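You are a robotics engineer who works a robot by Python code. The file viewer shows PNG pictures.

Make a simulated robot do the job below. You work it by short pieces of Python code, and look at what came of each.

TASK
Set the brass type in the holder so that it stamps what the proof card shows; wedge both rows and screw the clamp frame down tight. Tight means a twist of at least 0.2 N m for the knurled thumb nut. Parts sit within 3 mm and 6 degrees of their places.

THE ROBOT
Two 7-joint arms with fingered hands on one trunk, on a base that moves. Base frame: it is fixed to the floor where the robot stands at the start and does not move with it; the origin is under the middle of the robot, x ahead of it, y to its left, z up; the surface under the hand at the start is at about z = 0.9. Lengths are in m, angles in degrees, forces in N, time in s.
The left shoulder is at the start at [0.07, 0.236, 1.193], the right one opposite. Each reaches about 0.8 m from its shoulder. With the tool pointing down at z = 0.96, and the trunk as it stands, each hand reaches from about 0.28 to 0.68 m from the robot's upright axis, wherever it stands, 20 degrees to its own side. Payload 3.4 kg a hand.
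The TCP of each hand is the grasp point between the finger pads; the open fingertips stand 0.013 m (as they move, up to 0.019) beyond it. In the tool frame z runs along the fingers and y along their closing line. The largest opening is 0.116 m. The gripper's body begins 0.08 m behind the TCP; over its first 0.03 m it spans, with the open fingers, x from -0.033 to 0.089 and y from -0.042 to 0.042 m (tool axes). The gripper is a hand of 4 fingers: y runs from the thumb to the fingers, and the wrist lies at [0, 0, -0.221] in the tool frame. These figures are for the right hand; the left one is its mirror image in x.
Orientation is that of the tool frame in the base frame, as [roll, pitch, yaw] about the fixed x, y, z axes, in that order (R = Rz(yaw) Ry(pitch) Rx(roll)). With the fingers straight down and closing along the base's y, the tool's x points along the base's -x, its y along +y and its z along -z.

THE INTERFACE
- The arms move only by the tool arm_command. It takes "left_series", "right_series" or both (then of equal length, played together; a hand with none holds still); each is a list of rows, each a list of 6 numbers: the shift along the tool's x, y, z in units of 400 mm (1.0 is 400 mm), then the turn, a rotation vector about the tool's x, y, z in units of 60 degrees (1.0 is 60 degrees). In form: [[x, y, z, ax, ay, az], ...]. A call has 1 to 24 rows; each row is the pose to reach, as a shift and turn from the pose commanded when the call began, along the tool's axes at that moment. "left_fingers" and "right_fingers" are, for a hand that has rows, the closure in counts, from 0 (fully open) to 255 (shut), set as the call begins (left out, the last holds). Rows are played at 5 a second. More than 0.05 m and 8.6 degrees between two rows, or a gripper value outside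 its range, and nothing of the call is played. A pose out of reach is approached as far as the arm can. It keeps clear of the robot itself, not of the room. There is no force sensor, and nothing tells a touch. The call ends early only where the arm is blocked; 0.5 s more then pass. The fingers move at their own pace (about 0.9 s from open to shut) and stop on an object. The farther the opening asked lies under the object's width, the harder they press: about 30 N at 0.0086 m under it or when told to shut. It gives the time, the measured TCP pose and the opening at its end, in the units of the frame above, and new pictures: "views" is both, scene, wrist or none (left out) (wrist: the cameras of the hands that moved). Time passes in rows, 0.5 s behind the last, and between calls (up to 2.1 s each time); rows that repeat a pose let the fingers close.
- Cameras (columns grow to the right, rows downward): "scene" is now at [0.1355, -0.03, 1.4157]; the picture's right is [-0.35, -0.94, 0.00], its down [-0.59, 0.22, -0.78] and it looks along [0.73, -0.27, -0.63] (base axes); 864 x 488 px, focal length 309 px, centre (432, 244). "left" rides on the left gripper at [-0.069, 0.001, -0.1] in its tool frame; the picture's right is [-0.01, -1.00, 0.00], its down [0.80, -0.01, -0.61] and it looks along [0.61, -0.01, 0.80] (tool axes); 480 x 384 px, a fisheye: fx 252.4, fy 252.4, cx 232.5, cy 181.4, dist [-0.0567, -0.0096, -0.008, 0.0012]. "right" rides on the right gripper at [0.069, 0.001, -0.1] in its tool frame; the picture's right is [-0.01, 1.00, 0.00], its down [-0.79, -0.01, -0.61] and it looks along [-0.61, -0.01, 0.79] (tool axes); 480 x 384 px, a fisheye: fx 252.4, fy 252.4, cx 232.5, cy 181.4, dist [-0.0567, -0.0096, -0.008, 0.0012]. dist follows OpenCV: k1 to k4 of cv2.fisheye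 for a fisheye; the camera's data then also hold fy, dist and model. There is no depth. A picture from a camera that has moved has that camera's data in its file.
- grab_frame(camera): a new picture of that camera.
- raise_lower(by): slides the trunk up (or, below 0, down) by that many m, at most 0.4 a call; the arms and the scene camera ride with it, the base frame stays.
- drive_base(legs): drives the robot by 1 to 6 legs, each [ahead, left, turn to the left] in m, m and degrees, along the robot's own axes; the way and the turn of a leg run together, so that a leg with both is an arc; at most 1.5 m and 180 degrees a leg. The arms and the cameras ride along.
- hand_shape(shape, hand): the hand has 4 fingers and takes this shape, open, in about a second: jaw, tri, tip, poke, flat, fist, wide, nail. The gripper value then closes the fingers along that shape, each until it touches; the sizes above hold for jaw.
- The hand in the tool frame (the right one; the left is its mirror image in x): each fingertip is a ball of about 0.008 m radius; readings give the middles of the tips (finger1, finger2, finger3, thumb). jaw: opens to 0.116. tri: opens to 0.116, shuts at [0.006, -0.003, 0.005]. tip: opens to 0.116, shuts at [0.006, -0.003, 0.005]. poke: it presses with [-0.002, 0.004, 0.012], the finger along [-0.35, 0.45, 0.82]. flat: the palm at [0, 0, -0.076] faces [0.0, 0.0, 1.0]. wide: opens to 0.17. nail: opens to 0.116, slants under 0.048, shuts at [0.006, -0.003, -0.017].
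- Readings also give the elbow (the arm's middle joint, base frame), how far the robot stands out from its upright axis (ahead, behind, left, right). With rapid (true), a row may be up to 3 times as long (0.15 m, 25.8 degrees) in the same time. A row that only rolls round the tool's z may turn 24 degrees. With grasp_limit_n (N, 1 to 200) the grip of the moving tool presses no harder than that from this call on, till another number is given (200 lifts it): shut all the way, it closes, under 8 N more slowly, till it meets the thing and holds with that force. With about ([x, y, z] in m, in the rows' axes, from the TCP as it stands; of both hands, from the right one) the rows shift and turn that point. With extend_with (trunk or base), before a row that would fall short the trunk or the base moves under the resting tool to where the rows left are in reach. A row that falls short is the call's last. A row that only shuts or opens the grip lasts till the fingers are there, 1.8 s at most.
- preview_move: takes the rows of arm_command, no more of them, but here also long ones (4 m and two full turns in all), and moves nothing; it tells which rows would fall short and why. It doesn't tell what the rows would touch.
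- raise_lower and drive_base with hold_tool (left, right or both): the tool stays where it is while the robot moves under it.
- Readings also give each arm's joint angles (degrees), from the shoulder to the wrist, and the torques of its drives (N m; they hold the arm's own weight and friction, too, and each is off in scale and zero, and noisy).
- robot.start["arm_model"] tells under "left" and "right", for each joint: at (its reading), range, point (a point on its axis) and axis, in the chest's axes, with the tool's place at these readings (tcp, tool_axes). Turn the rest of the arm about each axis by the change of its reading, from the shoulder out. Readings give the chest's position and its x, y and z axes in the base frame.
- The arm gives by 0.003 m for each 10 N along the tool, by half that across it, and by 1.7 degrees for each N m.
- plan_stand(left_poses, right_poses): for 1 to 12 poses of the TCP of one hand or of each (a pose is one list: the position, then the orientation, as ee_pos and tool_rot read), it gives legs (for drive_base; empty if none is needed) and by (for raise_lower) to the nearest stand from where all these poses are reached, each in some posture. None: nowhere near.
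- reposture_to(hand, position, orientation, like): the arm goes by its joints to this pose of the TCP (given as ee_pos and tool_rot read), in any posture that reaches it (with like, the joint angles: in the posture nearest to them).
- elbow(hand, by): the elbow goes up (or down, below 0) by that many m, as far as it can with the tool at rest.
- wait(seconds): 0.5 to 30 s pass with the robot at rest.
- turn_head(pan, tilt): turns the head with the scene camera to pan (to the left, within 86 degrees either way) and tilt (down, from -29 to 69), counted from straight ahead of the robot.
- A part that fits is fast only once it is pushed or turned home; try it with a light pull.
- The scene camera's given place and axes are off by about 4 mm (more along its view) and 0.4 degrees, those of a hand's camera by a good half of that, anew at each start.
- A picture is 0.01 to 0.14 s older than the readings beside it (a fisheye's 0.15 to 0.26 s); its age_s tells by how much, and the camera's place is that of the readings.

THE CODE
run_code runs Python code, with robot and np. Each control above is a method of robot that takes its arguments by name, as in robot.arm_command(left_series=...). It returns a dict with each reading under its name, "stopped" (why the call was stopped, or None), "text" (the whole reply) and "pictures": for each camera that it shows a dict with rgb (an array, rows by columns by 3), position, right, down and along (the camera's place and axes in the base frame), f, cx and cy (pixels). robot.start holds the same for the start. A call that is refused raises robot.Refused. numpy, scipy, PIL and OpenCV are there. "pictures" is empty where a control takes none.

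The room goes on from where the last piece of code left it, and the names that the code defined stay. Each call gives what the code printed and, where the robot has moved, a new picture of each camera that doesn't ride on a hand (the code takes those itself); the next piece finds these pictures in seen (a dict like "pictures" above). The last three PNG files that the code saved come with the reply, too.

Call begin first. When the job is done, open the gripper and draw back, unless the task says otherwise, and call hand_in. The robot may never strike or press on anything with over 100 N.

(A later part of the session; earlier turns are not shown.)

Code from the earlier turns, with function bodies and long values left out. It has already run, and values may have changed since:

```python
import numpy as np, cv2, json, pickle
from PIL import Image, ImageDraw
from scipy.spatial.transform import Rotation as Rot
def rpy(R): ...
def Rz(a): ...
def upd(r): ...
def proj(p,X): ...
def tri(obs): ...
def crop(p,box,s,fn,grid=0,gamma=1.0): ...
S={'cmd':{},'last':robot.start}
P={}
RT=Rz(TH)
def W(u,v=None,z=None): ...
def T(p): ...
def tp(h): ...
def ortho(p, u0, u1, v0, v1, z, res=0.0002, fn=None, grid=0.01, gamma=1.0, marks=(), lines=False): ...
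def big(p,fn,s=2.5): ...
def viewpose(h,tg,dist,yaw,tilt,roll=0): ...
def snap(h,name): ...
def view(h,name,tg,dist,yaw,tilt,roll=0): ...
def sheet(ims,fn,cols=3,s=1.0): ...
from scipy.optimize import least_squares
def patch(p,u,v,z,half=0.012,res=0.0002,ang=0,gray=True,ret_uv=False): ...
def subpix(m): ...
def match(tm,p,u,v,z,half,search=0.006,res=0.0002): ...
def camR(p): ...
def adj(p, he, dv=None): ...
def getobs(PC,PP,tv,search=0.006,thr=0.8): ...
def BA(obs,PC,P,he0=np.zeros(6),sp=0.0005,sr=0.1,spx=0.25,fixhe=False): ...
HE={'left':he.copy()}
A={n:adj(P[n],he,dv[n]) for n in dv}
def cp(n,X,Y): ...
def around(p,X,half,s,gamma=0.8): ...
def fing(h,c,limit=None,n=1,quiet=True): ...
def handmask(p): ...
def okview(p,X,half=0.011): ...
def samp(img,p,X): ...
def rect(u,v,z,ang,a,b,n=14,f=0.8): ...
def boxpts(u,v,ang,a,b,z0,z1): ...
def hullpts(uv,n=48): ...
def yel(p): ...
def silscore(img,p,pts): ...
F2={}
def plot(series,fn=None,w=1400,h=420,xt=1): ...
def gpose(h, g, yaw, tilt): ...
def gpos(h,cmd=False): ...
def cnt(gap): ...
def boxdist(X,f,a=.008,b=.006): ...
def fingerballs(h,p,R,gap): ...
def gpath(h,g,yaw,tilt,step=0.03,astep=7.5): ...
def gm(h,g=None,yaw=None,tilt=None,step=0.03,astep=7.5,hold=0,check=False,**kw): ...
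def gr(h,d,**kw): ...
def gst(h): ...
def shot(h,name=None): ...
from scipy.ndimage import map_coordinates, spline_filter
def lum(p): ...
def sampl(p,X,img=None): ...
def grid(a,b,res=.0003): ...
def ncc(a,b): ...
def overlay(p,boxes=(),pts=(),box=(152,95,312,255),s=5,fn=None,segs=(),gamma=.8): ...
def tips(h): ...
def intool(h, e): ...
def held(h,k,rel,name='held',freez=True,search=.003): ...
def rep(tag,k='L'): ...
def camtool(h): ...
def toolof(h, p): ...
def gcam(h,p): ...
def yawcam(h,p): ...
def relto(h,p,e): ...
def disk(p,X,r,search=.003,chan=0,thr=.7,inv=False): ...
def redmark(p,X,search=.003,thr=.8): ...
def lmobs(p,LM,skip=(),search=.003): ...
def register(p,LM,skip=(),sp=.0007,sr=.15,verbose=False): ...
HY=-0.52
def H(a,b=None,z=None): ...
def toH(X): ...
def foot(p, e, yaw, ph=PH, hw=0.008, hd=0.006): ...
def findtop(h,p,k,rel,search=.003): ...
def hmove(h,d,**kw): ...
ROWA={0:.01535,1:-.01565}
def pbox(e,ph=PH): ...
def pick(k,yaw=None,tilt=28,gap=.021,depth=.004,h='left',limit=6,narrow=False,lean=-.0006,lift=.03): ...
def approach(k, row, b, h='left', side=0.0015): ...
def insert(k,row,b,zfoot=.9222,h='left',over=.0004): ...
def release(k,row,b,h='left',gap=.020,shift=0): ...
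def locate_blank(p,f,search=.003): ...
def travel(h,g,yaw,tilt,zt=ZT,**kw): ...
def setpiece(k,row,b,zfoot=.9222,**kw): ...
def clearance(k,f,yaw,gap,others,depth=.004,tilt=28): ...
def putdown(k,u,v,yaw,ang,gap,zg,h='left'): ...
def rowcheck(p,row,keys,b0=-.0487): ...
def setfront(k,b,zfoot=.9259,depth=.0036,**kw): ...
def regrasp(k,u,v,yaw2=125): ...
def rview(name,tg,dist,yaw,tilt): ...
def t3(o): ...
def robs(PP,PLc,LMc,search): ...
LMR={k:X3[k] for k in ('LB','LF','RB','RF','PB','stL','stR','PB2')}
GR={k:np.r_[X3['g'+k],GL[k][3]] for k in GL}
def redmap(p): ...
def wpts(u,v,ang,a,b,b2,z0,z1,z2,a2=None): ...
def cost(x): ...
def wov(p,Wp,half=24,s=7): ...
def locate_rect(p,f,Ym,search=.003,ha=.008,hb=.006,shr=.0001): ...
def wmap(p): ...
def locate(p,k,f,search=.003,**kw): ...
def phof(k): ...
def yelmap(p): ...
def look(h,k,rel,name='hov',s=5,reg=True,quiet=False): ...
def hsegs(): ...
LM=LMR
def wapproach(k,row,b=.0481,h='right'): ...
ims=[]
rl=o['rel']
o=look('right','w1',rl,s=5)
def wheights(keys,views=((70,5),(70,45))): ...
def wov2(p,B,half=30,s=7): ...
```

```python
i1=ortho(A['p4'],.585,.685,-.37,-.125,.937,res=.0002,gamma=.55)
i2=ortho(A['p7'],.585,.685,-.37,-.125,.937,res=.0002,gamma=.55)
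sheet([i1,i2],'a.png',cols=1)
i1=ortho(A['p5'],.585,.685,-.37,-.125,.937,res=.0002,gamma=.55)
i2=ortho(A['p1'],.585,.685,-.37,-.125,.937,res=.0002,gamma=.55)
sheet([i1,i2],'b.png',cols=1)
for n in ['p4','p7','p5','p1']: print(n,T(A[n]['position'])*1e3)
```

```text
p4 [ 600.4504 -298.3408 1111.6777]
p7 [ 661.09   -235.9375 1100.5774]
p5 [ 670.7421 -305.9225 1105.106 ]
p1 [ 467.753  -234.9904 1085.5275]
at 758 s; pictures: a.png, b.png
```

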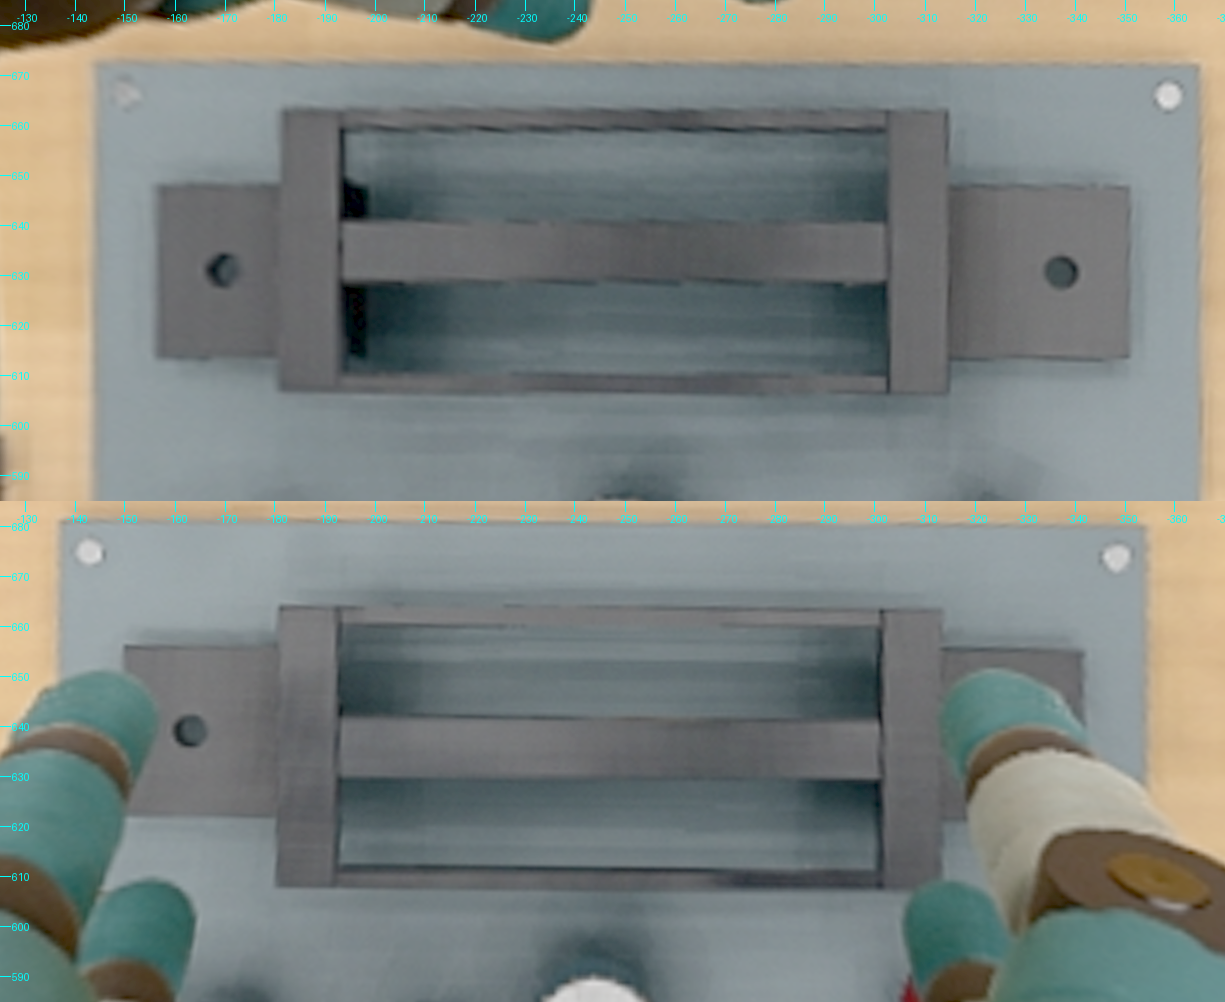

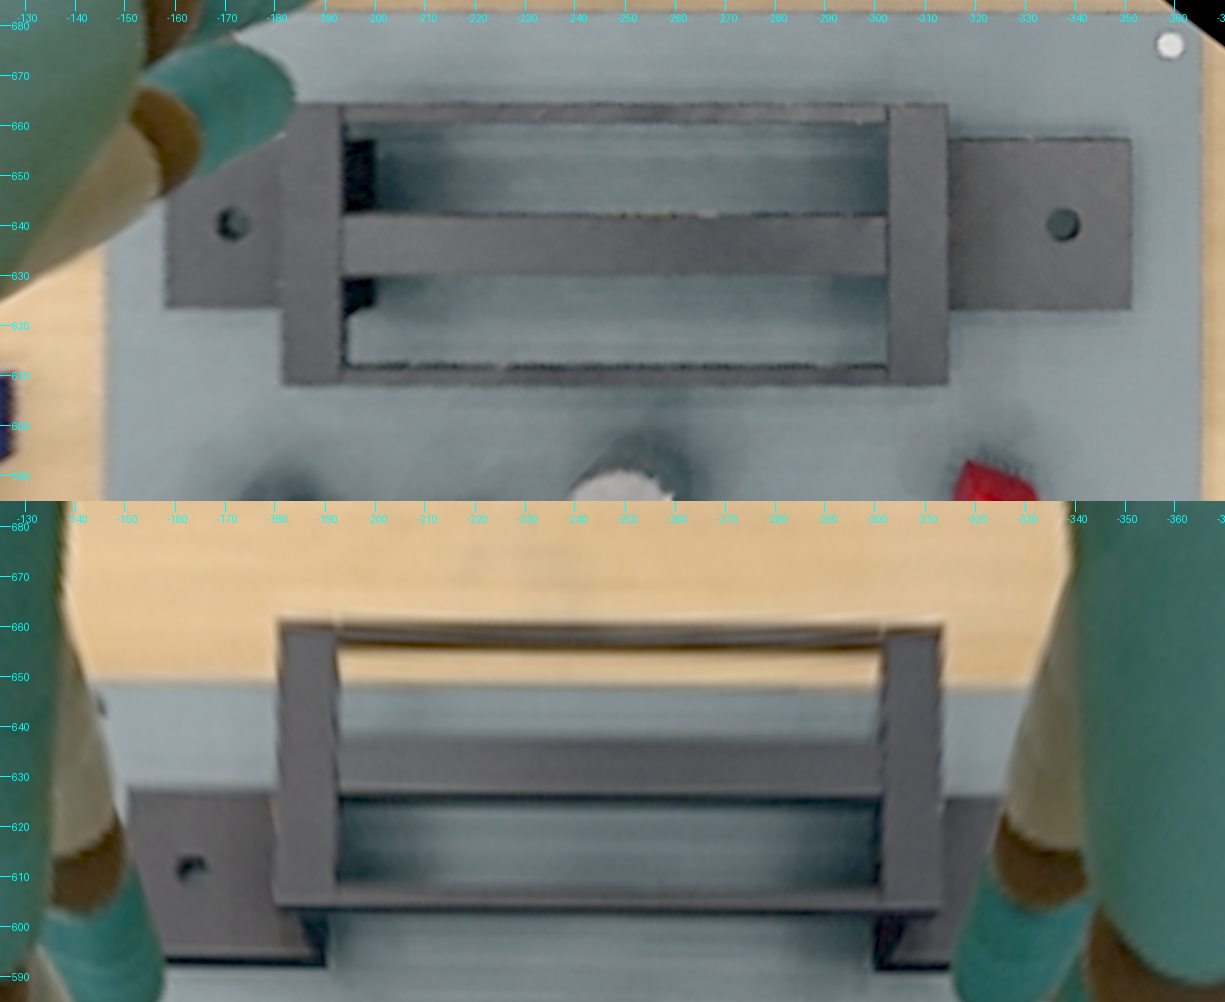

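```python
F2['w2'][:2]=[.573,-.3258]
o=pick('w2',h='right',gap=.021,depth=.0038,tilt=32)
def wapproach(k,row,b=.0481,h='right'):
    o=S['held'][1];rl=o['rel'];a=ROWA[row]+(.0002 if row==0 else -.0001)
    yaw=90+HY-rl[3]
    g=H(a,b,.950+.0215-rl[2]/1e3)-Rz(yaw)@[rl[0]/1e3,rl[1]/1e3,0]
    travel(h,g,yaw,S['g'][h][2],zt=.995)
    for zf in (.949,.939):
        for i in range(5):
            o=look(h,k,rl,s=4.5);rl=o['rel']
            d=np.array([a-o['top'][0],b-o['top'][1],zf-o['foot'][2]])
            assert o['sc']>.85 and abs(d[0])<.006
            if abs(d[0])<.00035 and abs(d[1])<.0004 and abs(d[2])<.0015 and abs(o['ang'])<1.1: break
            gn=1 if i==0 else .7
            gm(h,S['g'][h][0]+gn*Rz(HY)@d,S['g'][h][1]-gn*(o['ang'] if abs(o['ang'])>.8 else 0),step=.004,hold=2,quiet=True)
        S['ims'].append(o['im'])
    S['held']=(k,o);return o
sheet(S['ims'],'a.png',cols=2,s=1.3)
o=wapproach('w2',1,b=.0482)
sheet(S['ims'],'a.png',cols=2,s=1.3)
```

```text
w2 hover: piece off [-1.4 -0.3  0.   0.2] ncc 0.90
  low rel [-0.96  0.39  4.03 -0.32] ncc 0.90
  low rel [-0.88  0.23  4.43 -0.81] ncc 0.90
  shut rel [-0.6  -0.58  3.8   0.59] ncc 0.90 tips y [  5.6  13.7 -13.2  -7.1]
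  lifted rel [-0.03 -0.63  3.8   0.56] foot dl -1.3 ds -0.1 con 64 ncc 0.90
reg ['LB', 'LF', 'TB', 'TF'] [-0.  -0.3 -0.2] [-0.01  0.02 -0.05] max px 0.12
  top [-16.7  48.9 972. ] ang -1.6 dl -2.0 ds -0.0 w 17.0 con 18.30 rel [ 0.18 -0.64  3.8  -0.95] ncc 0.90 [54. 41. 15. 48.]
reg ['LB', 'LF', 'TB', 'TF'] [-0.4  0.4  0.5] [ 0.16  0.08 -0.18] max px 0.17
  top [-15.8  47.9 969.9] ang 0.2 dl -1.8 ds -0.0 w 17.2 con 30.89 rel [ 0.16 -0.54  3.8  -0.5 ] ncc 0.90 [47. 43. 15. 53.]
reg ['LB', 'LF', 'TB', 'TF'] [-0.3  0.4  0.5] [ 0.16  0.08 -0.18] max px 0.17
  top [-15.8  47.9 969.9] ang 0.2 dl -1.8 ds -0.0 w 17.2 con 31.11 rel [ 0.16 -0.55  3.8  -0.44] ncc 0.90 [47. 43. 15. 53.]
reg ['LB', 'LF', 'stL', 'TF'] [ 0.  -0.4  0.6] [ 0.05  0.01 -0.01] max px 0.14
  top [-15.5  48.2 961. ] ang 0.4 dl -1.2 ds 0.1 w 17.0 con 45.30 rel [ 0.15 -0.58  3.8  -0.42] ncc 0.90 [47. 40. 14. 41.]
at 780 s; pictures: scene, a.png
```

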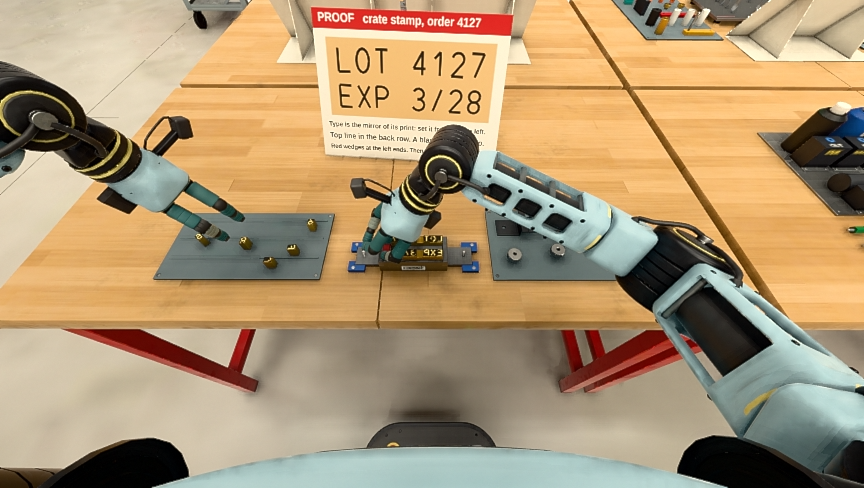

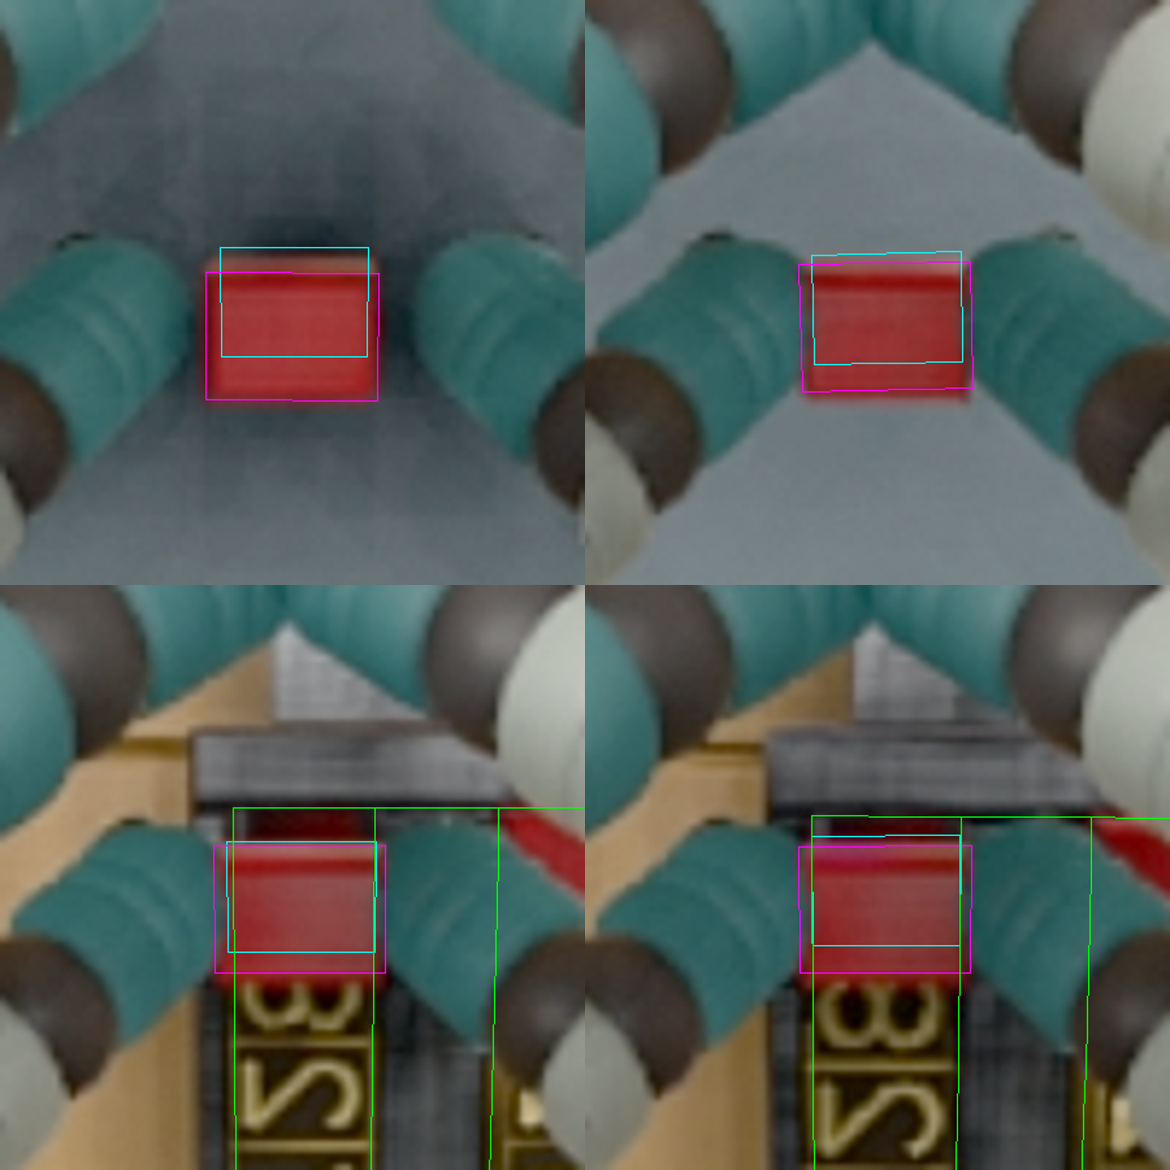

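```python
ims=[];rl=o['rel']
hmove('right',[0,.0012,0],hold=2,quiet=True);o=look('right','w2',rl,s=4.5);ims.append(o['im'])
hmove('right',[ROWA[1]-.0001-o['top'][0],0,-.0055],step=.002,hold=2,quiet=True);o=look('right','w2',rl,s=4.5);ims.append(o['im'])
assert abs(o['rel'][0]-rl[0])<.9 and abs(o['rel'][1]-rl[1])<.8
hmove('right',[0,0,.9512-o['top'][2]],step=.002,hold=2);o=look('right','w2',rl,s=4.5);ims.append(o['im'])
sheet(ims,'a.png',cols=3)
```

```text
reg ['LB', 'LF', 'stL', 'TB', 'TF'] [-0.6 -0.4  0.5] [ 0.05  0.04 -0.02] max px 0.13
  top [-15.1  48.7 960.3] ang 0.2 dl -1.3 ds 0.0 w 16.9 con 57.15 rel [ 0.12 -0.6   3.8  -0.7 ] ncc 0.90 [52. 41. 16. 53.]
reg ['LB', 'LF', 'stL', 'TB', 'TF'] [ 0.3 -0.5  1.1] [ 0.07 -0.08  0.02] max px 0.15
  top [-16.   48.6 955.8] ang 0.7 dl -1.2 ds -0.0 w 17.2 con 64.56 rel [-0.02 -0.57  3.8  -0.2 ] ncc 0.90 [52. 42. 22. 49.]
right t=782 g [551.9  82.  946.7] yaw 90.5 tilt 32.0 err [1.  0.1 0.4] [ 0.1  0.1 -0.2] gap 3.7 q [  59   17  -67   97 -108   75 -110]
reg ['LB', 'LF', 'stL', 'TB', 'TF'] [-0.5 -0.   0.4] [ 0.1   0.   -0.11] max px 0.15
  top [-15.8  49.4 951.4] ang 0.3 dl -1.3 ds -0.1 w 17.1 con 54.13 rel [ 0.09 -0.57  3.8  -0.48] ncc 0.90 [50. 44. 17. 50.]
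at 783 s; pictures: scene, a.png
```

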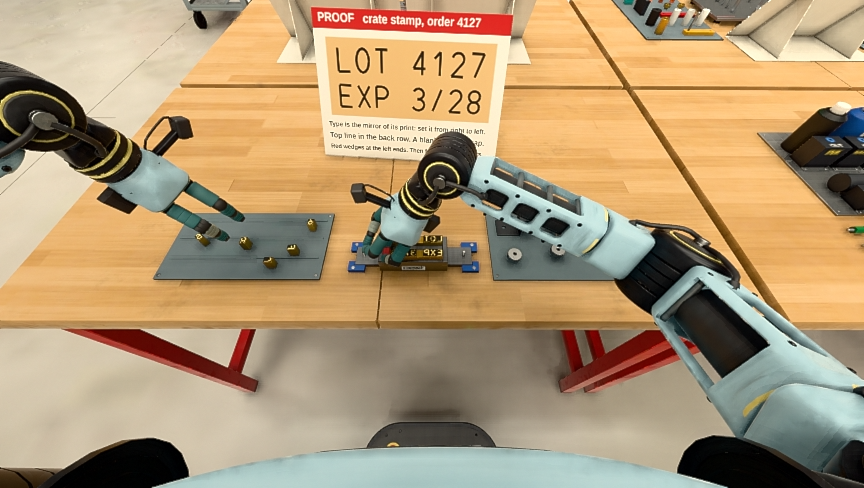

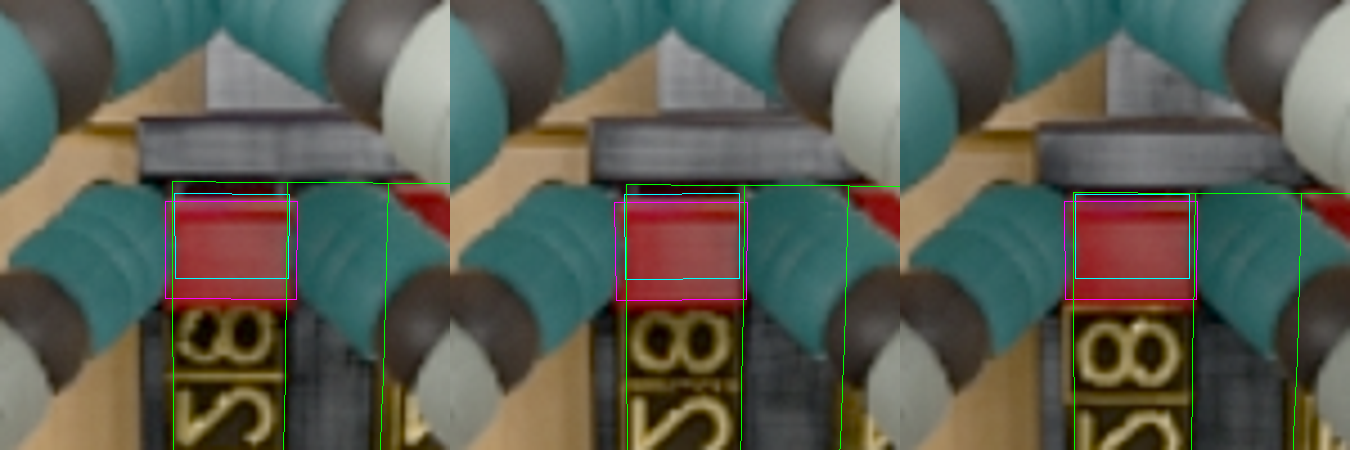

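```python
hmove('right',[-.0003,0,-.0007],hold=1,quiet=True)
fing('right',cnt(.0185),n=4)
gr('right',[0,0,.008],step=.004,quiet=True);gr('right',[0,0,.02],step=.01,quiet=True)
sheet(wheights([('w1',0),('w2',1),('7',0),('8',1)]),'a.png',cols=2)
```

```text
reg ['LB', 'LF', 'RB', 'RF', 'stL', 'TB'] [-1.1  0.5 -0. ] [0.05 0.14 0.14] max px 0.21
reg ['LB', 'LF', 'stL', 'TB', 'TF'] [-0.6 -2.1  0.3] [-0.06 -0.01  0.01] max px 0.26
w1 [ 15.1  49.2 944.9] ang 0.4 [array([-0., -0.]), array([ 0., -0.])]
w2 [-15.1  49.1 944.8] ang 0.5 [array([-0.,  0.]), array([0., 0.])]
7 [ 15.8  35.6 946.1] ang 0.3 [array([0.1, 0. ]), array([-0.1,  0. ])]
8 [-15.7  35.3 946.1] ang 0.5 [array([-0.,  0.]), array([0., 0.])]
at 790 s; pictures: scene, a.png
```

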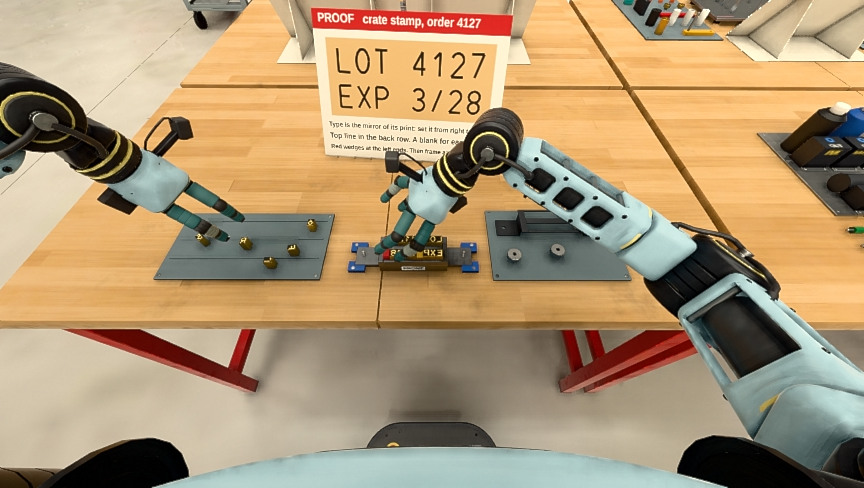

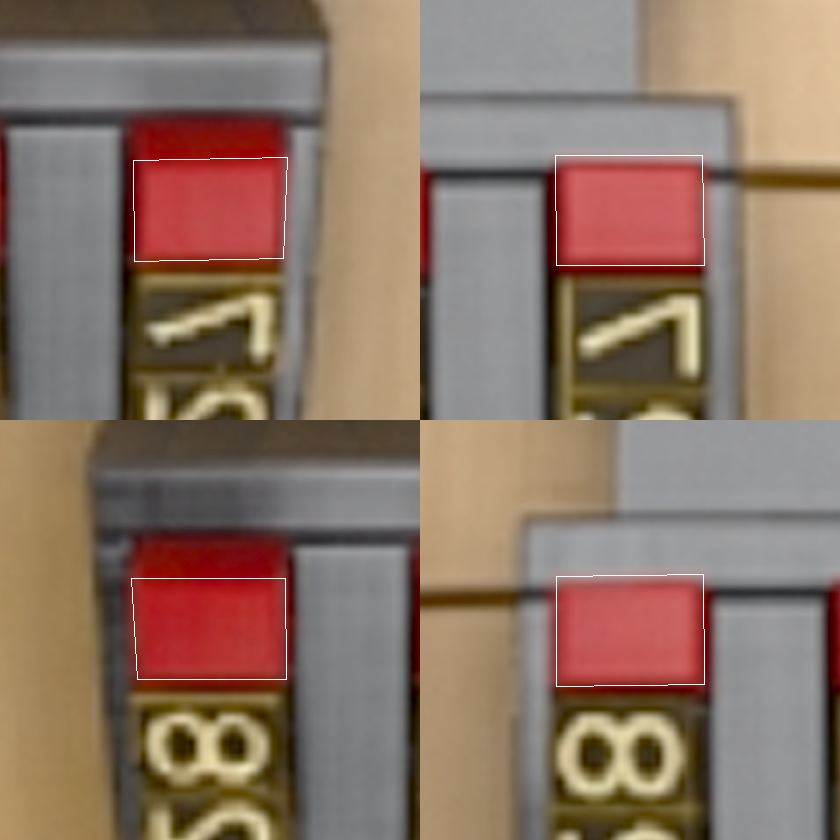

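```python
def tq(h): return np.array(S['last'][h+'_joint torques'])
for k,row in (('w1',0),('w2',1)):
    gm('right',H(ROWA[row],.0492,.975),90+HY,20,fingers=255,limit=6,hold=4,quiet=True,check=True)
    gm('right',H(ROWA[row],.0492,.957),step=.006,hold=2,quiet=True)
    p=register(shot('right','tmp'),LM);d=H(ROWA[row],.0492,0)-gcam('right',p);print(k,'off',d[:2]*1e3)
    gr('right',[d[0],d[1],0],hold=1,quiet=True);t0=tq('right')
    for z in (.953,.950,.947,.945):
        g=S['g']['right'][0].copy();g[2]=z
        gm('right',g,step=.0015,hold=2,quiet=True)
        print('  z',z,'err',np.round((gpos('right')-g)*1e3,1),'dtq',np.round(tq('right')-t0,1),'tips z',np.round(np.array(S['last']['right_fingertips'])[:,2]*1e3,1))
    gr('right',[0,0,.012],step=.004,quiet=True);gr('right',[0,0,.018],step=.01,quiet=True)
sheet(wheights([('w1',0),('w2',1),('7',0),('8',1)]),'a.png',cols=2)
```

```text
w1 off [ 0.7472 -0.1581]
  z 0.953 err [-0.5  0.8  1.1] dtq [-0.8 -0.1 -1.1 -0.8 -0.   0.2  0. ] tips z [5.3 3.8 3.9 3.7]
  z 0.95 err [-1.1  1.   3.6] dtq [-3.4  1.3 -3.9 -2.2 -0.4  0.7 -0. ] tips z [5.3 3.5 4.4 5.2]
  z 0.947 err [-0.7 -0.1  7. ] dtq [-5.1  2.2 -5.5 -3.1 -0.7  0.9 -0.1] tips z [5.3 3.5 3.  5.2]
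  z 0.945 err [-1.5  0.1  8.4] dtq [-6.2  3.3 -6.2 -4.1 -1.2  0.9 -0.1] tips z [5.3 4.7 3.  5.2]
w2 off [1.0603 0.9681]
  z 0.953 err [-0.8 -0.1  0.7] dtq [-1.1  0.6 -1.2 -0.6 -0.2  0.2 -0. ] tips z [5.3 4.7 3.  5.2]
  z 0.95 err [-0.1 -0.2  2.7] dtq [-2.6  1.6 -2.9 -1.8 -0.5  0.5 -0. ] tips z [5.3 4.7 3.  5.2]
  z 0.947 err [-0.5  0.   5.2] dtq [-4.6  3.  -5.  -3.2 -0.9  0.9 -0. ] tips z [5.3 4.7 2.1 3.8]
  z 0.945 err [-2.5  0.2  8.3] dtq [-6.1  4.4 -6.4 -3.5 -1.   1.5 -0. ] tips z [5.3 4.3 2.1 5. ]
reg ['LB', 'LF', 'RB', 'RF', 'stL', 'TB'] [-0.  -0.5 -0.1] [ 0.14 -0.01  0.1 ] max px 0.10
reg ['LB', 'LF', 'stL', 'TB', 'TF'] [-1.5 -0.7 -0.4] [-0.02  0.07 -0.01] max px 0.31
w1 [ 15.   48.7 944.2] ang 0.1 [array([-0.1, -0. ]), array([ 0.1, -0. ])]
w2 [-15.5  48.7 944.4] ang 0.6 [array([ 0.1, -0. ]), array([-0.1, -0. ])]
7 [ 15.8  35.3 945.6] ang -0.0 [array([0., 0.]), array([-0.,  0.])]
8 [-15.9  35.1 945.6] ang 0.2 [array([-0.1,  0. ]), array([0.1, 0. ])]
at 812 s; pictures: scene, a.png
```

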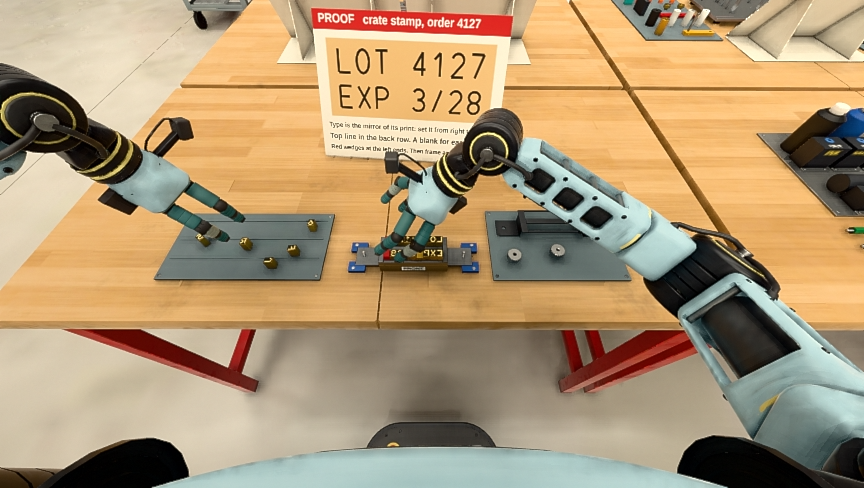

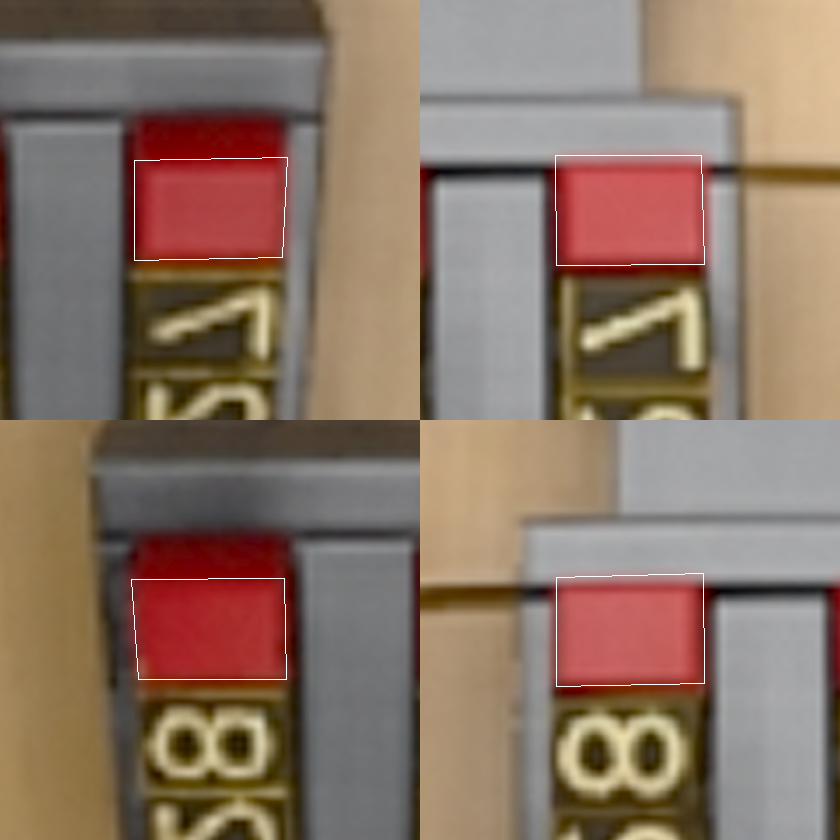

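```python
gm('right',[.60,-.12,1.02],90,20,fingers=0,check=True)
FC=np.array([.6358,-.2475,.9347])
for n,tg,a in (('f1',FC,(.18,90,37.4)),('f2',FC+[0,.06,0],(.175,90,37.4)),('f3',FC+[0,-.07,0],(.18,90,37.4)),('f4',FC,(.19,90,0))):
    rview(n,tg,*a)
LMP={'PB':LMR['PB'],'PB2':LMR['PB2'],'PF':LMR['PF'],'PF2':np.array([.5235,-.3686,.9072]),'RB':LMR['RB'],'RF':LMR['RF']}
for n in ['f1','f2','f3','f4']: A[n]=register(adj(P[n],HE['right']),LMP,verbose=True)
sheet([ortho(A[n],.6,.672,-.365,-.13,.9347,res=.00017,gamma=.55) for n in ('f1','f2','f3')],'a.png',cols=1)
big(A['f4'],'b.png')
```

```text
right t=814 g [ 600. -120. 1020.] yaw 90.0 tilt 20.0 err [ 0.8 -1.5 -0.3] [0.1 0.1 0.1] gap 115.5 q [  66   40  -56  101  -93   94 -125]
right t=816 g [ 634.8 -254.2  978.5] yaw 90.0 tilt 37.4 err [ 0.7 -0.8 -0.5] [ 0.  -0.2  0.3] gap 115.5 q [  53   55  -45   84  -77   86 -159]
right t=817 g [ 634.8 -194.2  973.5] yaw 90.0 tilt 37.4 err [ 1.5 -2.2 -0.4] [-0.3 -0.2  0.1] gap 115.5 q [  53   50  -48   89  -81   83 -151]
right t=819 g [ 634.8 -324.2  978.5] yaw 90.0 tilt 37.4 err [ 1.2 -0.2  0.6] [ 0.  -0.2  0.1] gap 115.5 q [  53   58  -43   75  -74   92 -169]
right t=820 g [ 634.8 -220.2  981.6] yaw 90.0 tilt 0.0 err [-0.2 -0.7  0.5] [-0.   0.2  0.1] gap 115.5 q [  68   40  -62   92 -106  103 -135]
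reg ['PB', 'PF', 'RB', 'RF'] [ 0.2 -0.1  0.9] [ 0.14  0.03 -0.07] max px 0.43
reg ['PB', 'PF', 'RB', 'RF'] [ 0.4 -1.7  0.8] [-0.1   0.07 -0.01] max px 0.55
reg ['PB2', 'PF'] [0.2 0.5 0.6] [0.16 0.02 0.28] max px 0.11
reg ['PB', 'PF'] [-0.1  0.3  1.1] [ 0.05  0.06 -0.03] max px 0.10
at 820 s; pictures: scene, a.png, b.png
```

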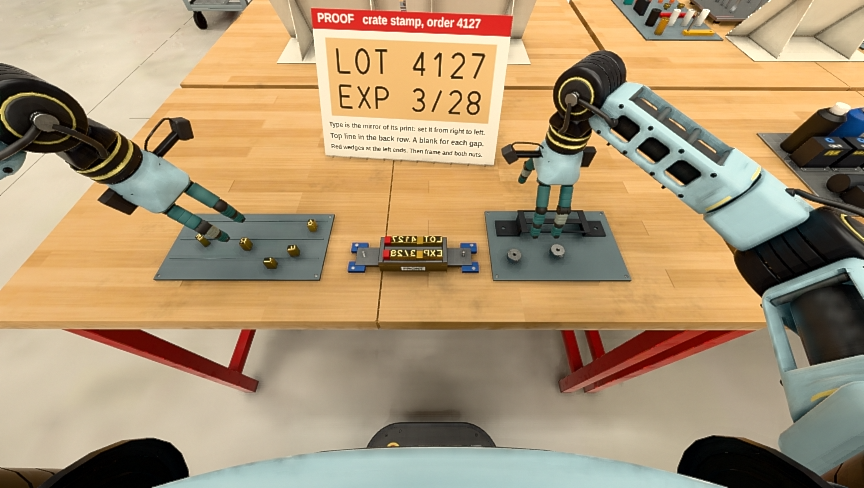

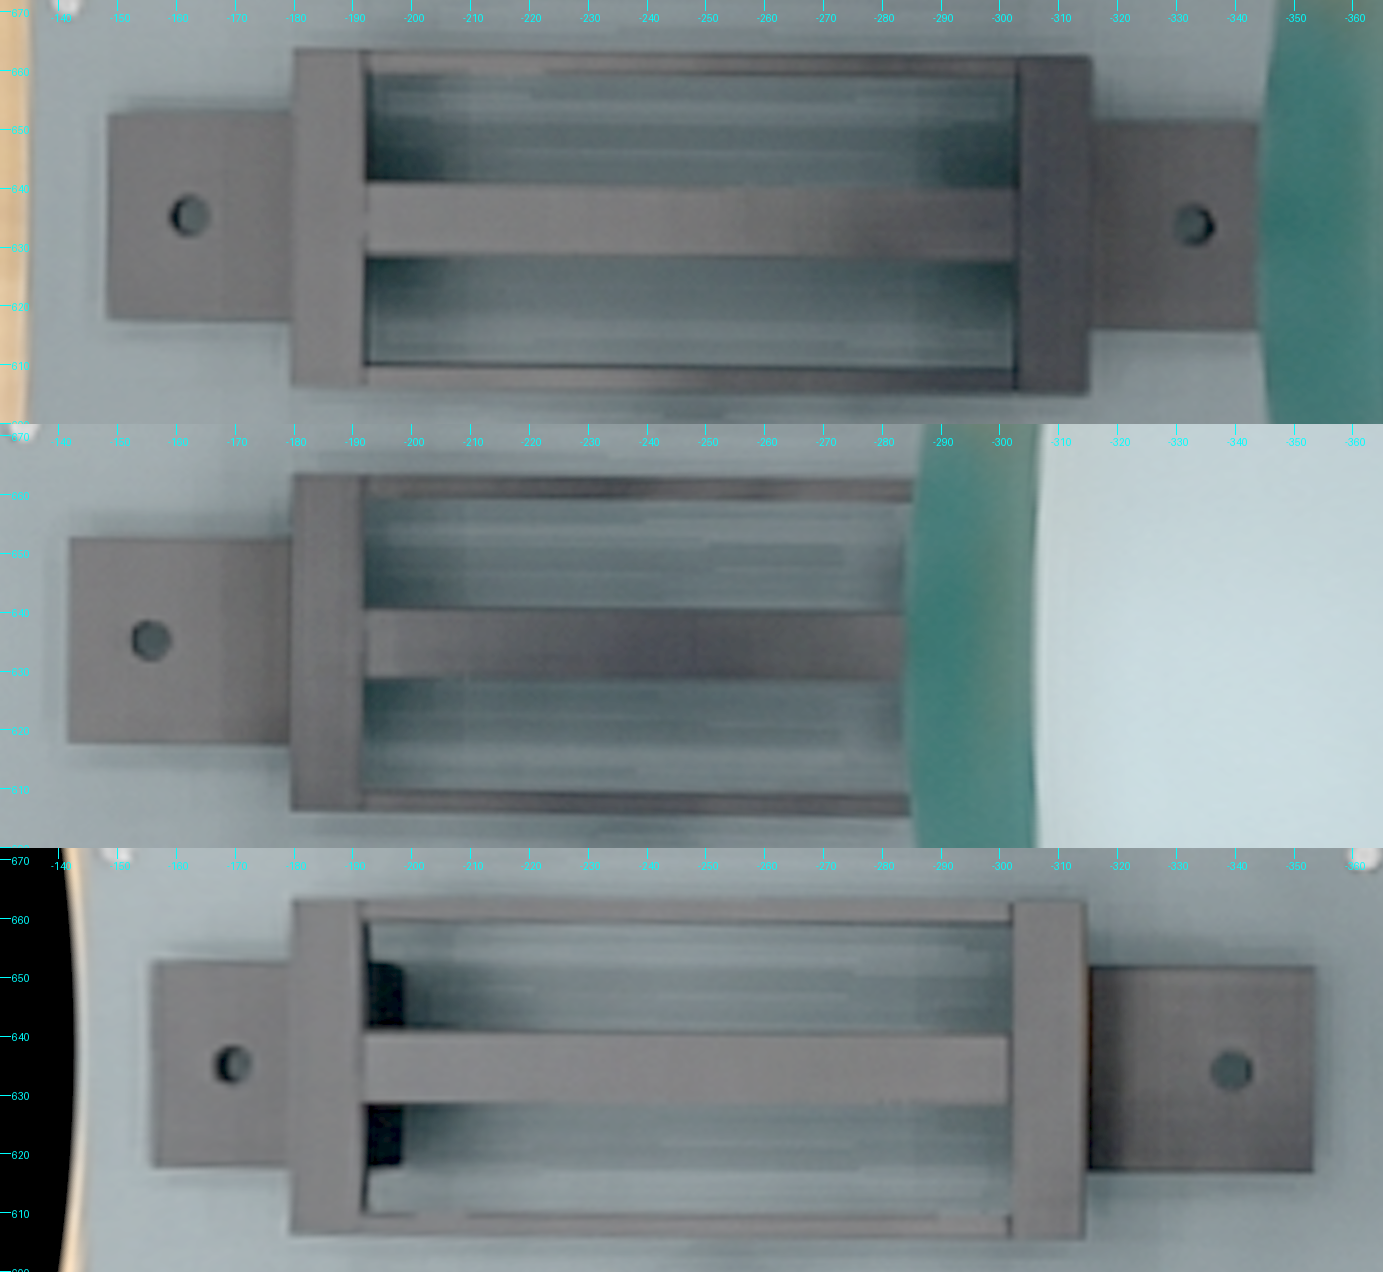

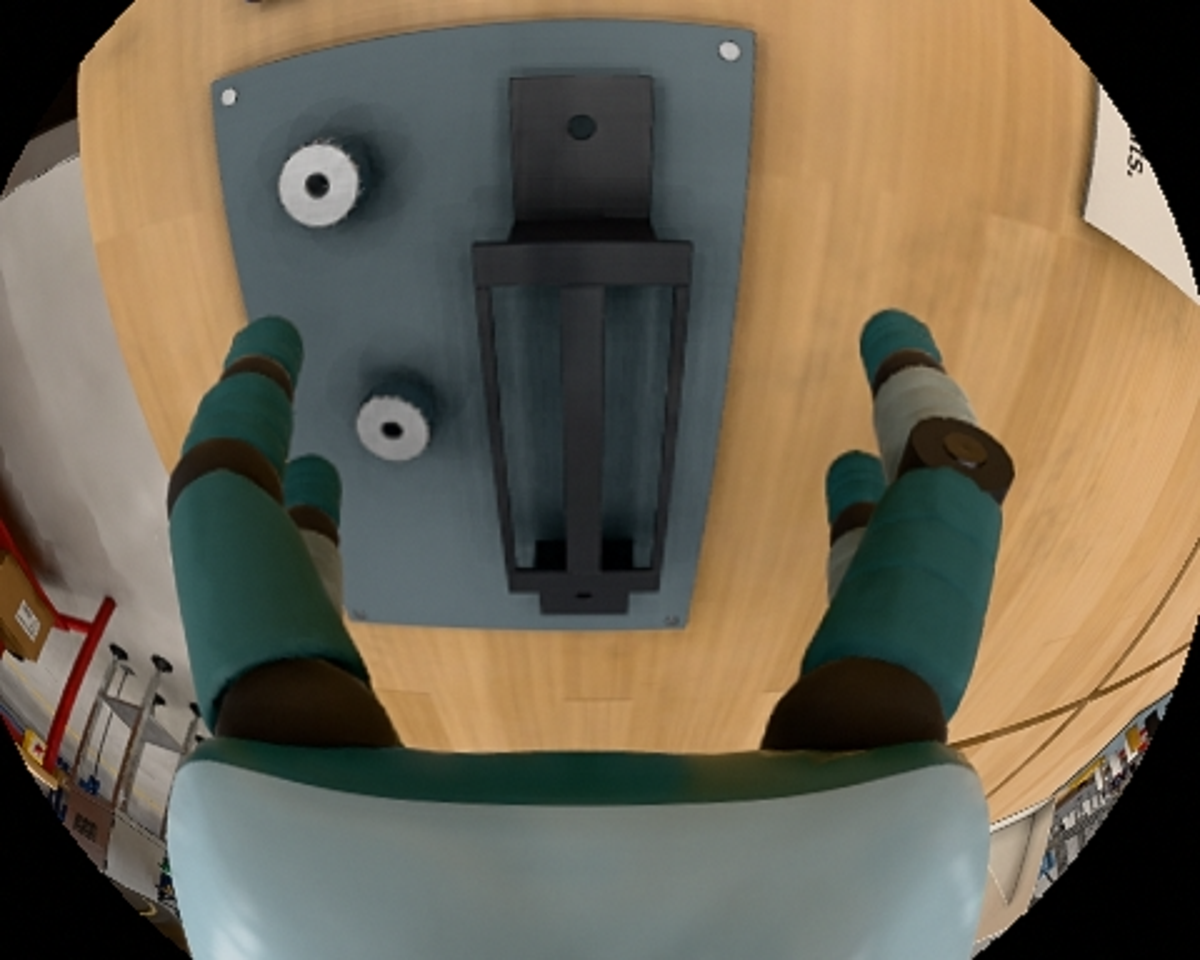

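```python
lib17=r'''
def fedges():
    E=[]  # point, outward normal (frame -> not frame), in frame axes; z=0 is the top
    for s in(1,-1):
        for b in np.linspace(-.064,.064,33): E.append(([s*.0285,b,0],[s,0,0]))
        for b in np.linspace(-.048,.05,21):
            E.append(([s*.006,b,0],[s,0,0]))
        for a in (.0225,.0245,.0265): 
            for t in(1,-1): E.append(([s*a,t*.0675,0],[0,t,0]))
        for a in np.linspace(.009,.022,6): E.append(([s*a,.0555,0],[0,-1,0]))
        for b in np.linspace(.078,.108,8): E.append(([s*.020,b,-.0255],[s,0,0]))
        for b in np.linspace(-.108,-.1,3): E.append(([s*.020,b,-.0255],[s,0,0]))
    return np.array([e[0] for e in E]),np.array([e[1] for e in E],float)
FE,FN=fedges()
def ffit(p,X0,R0_,sig=(.002,.002,.001,1.,1.,2.),rng=(4,2.5,1.5),verbose=True):
    a=p['rgb'].astype(float);ch=[spline_filter(a[...,i]) for i in range(3)]
    teal=((a[...,1]-a[...,0])>22)&((a[...,2]-a[...,0])>15)&(a[...,1]>1.45*a[...,0])
    teal=cv2.dilate(teal.astype(np.uint8),np.ones((7,7),np.uint8));teal[296:]=1
    x=np.zeros(6)
    def pose(x): return X0+x[:3],Rot.from_rotvec(x[3:]).as_matrix()@R0_
    for r in rng:
        X,R=pose(x);Q=FE@R.T+X;uv=proj(p,Q@RT.T);uv2=proj(p,(Q+.0005*FN@R.T)@RT.T)
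        tg=proj(p,(Q+.0005*np.cross(FN,[0,0,1])@R.T)@RT.T)-uv;tg/=np.linalg.norm(tg,axis=1)[:,None]
        n=np.stack([-tg[:,1],tg[:,0]],1);n*=np.sign(((uv2-uv)*n).sum(1))[:,None]
        ts=np.arange(-r-1,r+1.01,.1);Z=uv[:,None]+n[:,None]*ts[None,:,None]
        pr=sum(w*map_coordinates(c,[Z[...,1]+o*tg[:,None,1],Z[...,0]+o*tg[:,None,0]],order=3,prefilter=False,mode='nearest') for c,w in zip(ch,(.2,.6,.2)) for o in(-1,0,1))/3
        g=(pr[:,10:]-pr[:,:-10]);tt=ts[5:-5];i=g.argmax(1);gm_=g.max(1)
        ok=(gm_>5)&(i>0)&(i<len(tt)-1)&(uv[:,0]>3)&(uv[:,0]<476)&(uv[:,1]>3)&(uv[:,1]<380)
        ok&=teal[np.clip(uv[:,1].astype(int),0,383),np.clip(uv[:,0].astype(int),0,479)]==0
        tgt=uv+n*tt[i][:,None]
        def f(x):
            X,R=pose(x);u=proj(p,(FE[ok]@R.T+X)@RT.T)
            return np.r_[((u-tgt[ok])*n[ok]).sum(1)/.6,x[:3]/sig[:3],x[3:]/np.radians(sig[3:])]
        s=least_squares(f,x,x_scale=.001,loss='cauchy',f_scale=1.2);x=s.x
    X,R=pose(x)
    res=f(x)[:ok.sum()]*.6
    if verbose: print('frame',np.round(X*1e3,1),'rpy',np.round(rpy(R),2),'n',ok.sum(),'med px %.2f'%np.median(abs(res)))
    return X,R,tgt[ok]
def fdraw(p,X,R,pts=None,box=(120,0,350,280),s=4,gamma=.55,segs=()):
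    im=crop(p,box,s,None,gamma=gamma);d=ImageDraw.Draw(im)
    tr=lambda Q:[tuple(q) for q in (proj(p,np.array(Q)@RT.T)-[box[0]-.5,box[1]-.5])*s]
    def rect(a0,a1,b0,b1,z):
        c=np.array([[a0,b0,z],[a1,b0,z],[a1,b1,z],[a0,b1,z],[a0,b0,z]])
        for i in range(4): d.line(tr(np.linspace(c[i],c[i+1],20)@R.T+X),fill=(255,0,255))
    rect(-.0285,.0285,-.0675,.0675,0);rect(.006,.025,-.0555,.0555,0);rect(-.025,-.006,-.0555,.0555,0)
    for t in(1,-1):
        an=np.linspace(0,6.3,20);d.line(tr(np.stack([.004*np.cos(an),t*.096+.004*np.sin(an),0*an-.0255],1)@R.T+X),fill=(255,0,255))
    for a,b in segs: d.line(tr(np.linspace(a,b,20)),fill=(0,255,0))
    if pts is not None:
        for q in (pts-[box[0]-.5,box[1]-.5])*s: d.ellipse([q[0]-1,q[1]-1,q[0]+1,q[1]+1],fill='yellow')
    return im
'''
open('lib17.py','w').write(lib17);exec(lib17)
FC=np.array([.6346,-.2472,.9347])
for n in ['f1','f2','f3','f4','p4']: X,R,pts=ffit(A[n],FC,Rz(-.4))
upd(robot.hand_shape(shape='jaw',hand='right'))
gm('right',FC+[0,-.019,.02],89.6,0,fingers=cnt(.067),hold=6,check=True)
upd(robot.wait(seconds=.6))
p=shot('right','fpre');X,R,pts=ffit(p,FC,Rz(-.4));print(gcam('right',p)*1e3,yawcam('right',p))
fdraw(p,X,R,pts).save('a.png')
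```

```text
frame [ 634.1 -249.9  939.2] rpy [ 0.64 -0.83 -0.55] n 102 med px 0.14
frame [ 634.4 -246.8  937.1] rpy [-0.29  0.18 -0.43] n 101 med px 0.20
frame [ 634.9 -247.5  938.2] rpy [-1.69  0.27 -0.27] n 121 med px 0.23
frame [ 634.5 -245.4  937.3] rpy [ 0.37 -0.04 -0.45] n 130 med px 0.20
frame [ 634.7 -247.6  937.4] rpy [-0.54 -0.71 -0.22] n 119 med px 0.28
right t=823 g [ 634.6 -266.2  954.7] yaw 89.6 tilt 0.0 err [ 1.  -1.1  0.6] [0.  0.  0.1] gap 66.4 q [  65   46  -62   91 -107   99 -140]
frame [ 635.1 -246.5  935.9] rpy [ 0.85  0.26 -0.45] n 116 med px 0.29
[ 634.1939 -266.6445  955.0076] 89.44596404284187
at 824 s; pictures: scene, a.png
```

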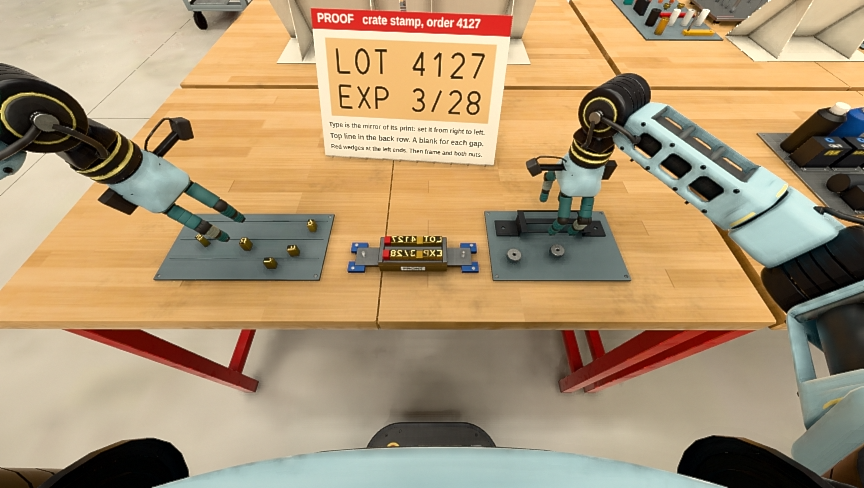

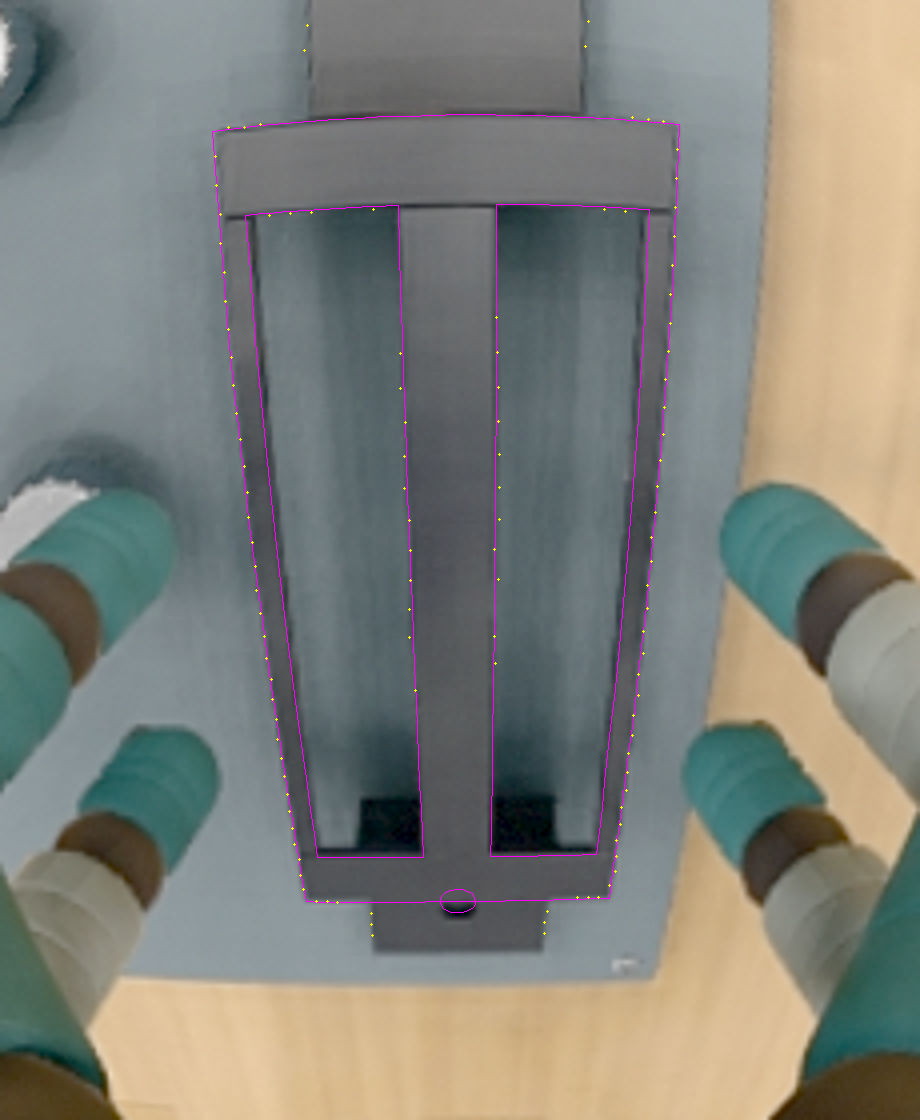

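```python
src=open('lib17.py').read().replace("    return X,R,tgt[ok]","    S['fe']=(ok,tgt[ok],n[ok])\n    return X,R,tgt[ok]")
open('lib17.py','w').write(src);exec(src)
D={}
for n in ['f1','f2','f3','f4','p1','p3','p4','p5','p6','p7','p8','fpre']:
    ffit(A[n],np.array([.6346,-.2472,.9358]),Rz(-.4),sig=(.002,.002,.001,.1,.1,1.),verbose=False);D[n]=S['fe']
ns=list(D)
def model(x):
    Q=FE.copy()
    Q[:,0]+=np.where(abs(FE[:,0])==.0285,np.sign(FE[:,0])*x[4]/1e3,0)
    Q[:,1]+=np.where(abs(FE[:,1])==.0675,np.sign(FE[:,1])*x[5]/1e3,0)
    Q[:,2]+=np.where(FE[:,2]<0,x[6]/1e3,0)
    return Q@Rz(x[3]).T+x[:3]/1e3
def f(x):
    Q=model(x);r=[]
    for i,n in enumerate(ns):
        ok,t,nn=D[n];d=x[8+3*i:11+3*i]
        r.append((((proj(A[n],(Q[ok]+d/1e3)@RT.T)-t)*nn).sum(1)+x[7])/.8);r.append(d/.4)
    return np.concatenate(r)
s=least_squares(f,np.r_[634.6,-247.2,935.5,-.4,0,0,0,0,np.zeros(3*len(ns))],loss='soft_l1');print(s.x[:8]);print(s.x[8:].reshape(-1,3).round(1))
```

```text
[ 635.0248 -246.9986  933.2253   -0.2793    0.225     0.2537    1.2445    0.7275]
[[-0.8 -0.5  0.2]
 [-0.6 -0.2 -0.8]
 [-0.2  0.4  0.1]
 [-0.5 -0.1  0. ]
 [-0.1  0.1  0.3]
 [ 0.2  0.1  0.3]
 [ 0.4  0.2  0.2]
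 [ 0.3  0.2 -0.4]
 [ 0.4 -0.2  0.2]
 [-0.  -0.  -0.3]
 [ 0.2 -0.1 -0.4]
 [ 0.1  0.  -0. ]]
at 824 s; pictures: none, as the robot has not moved
```

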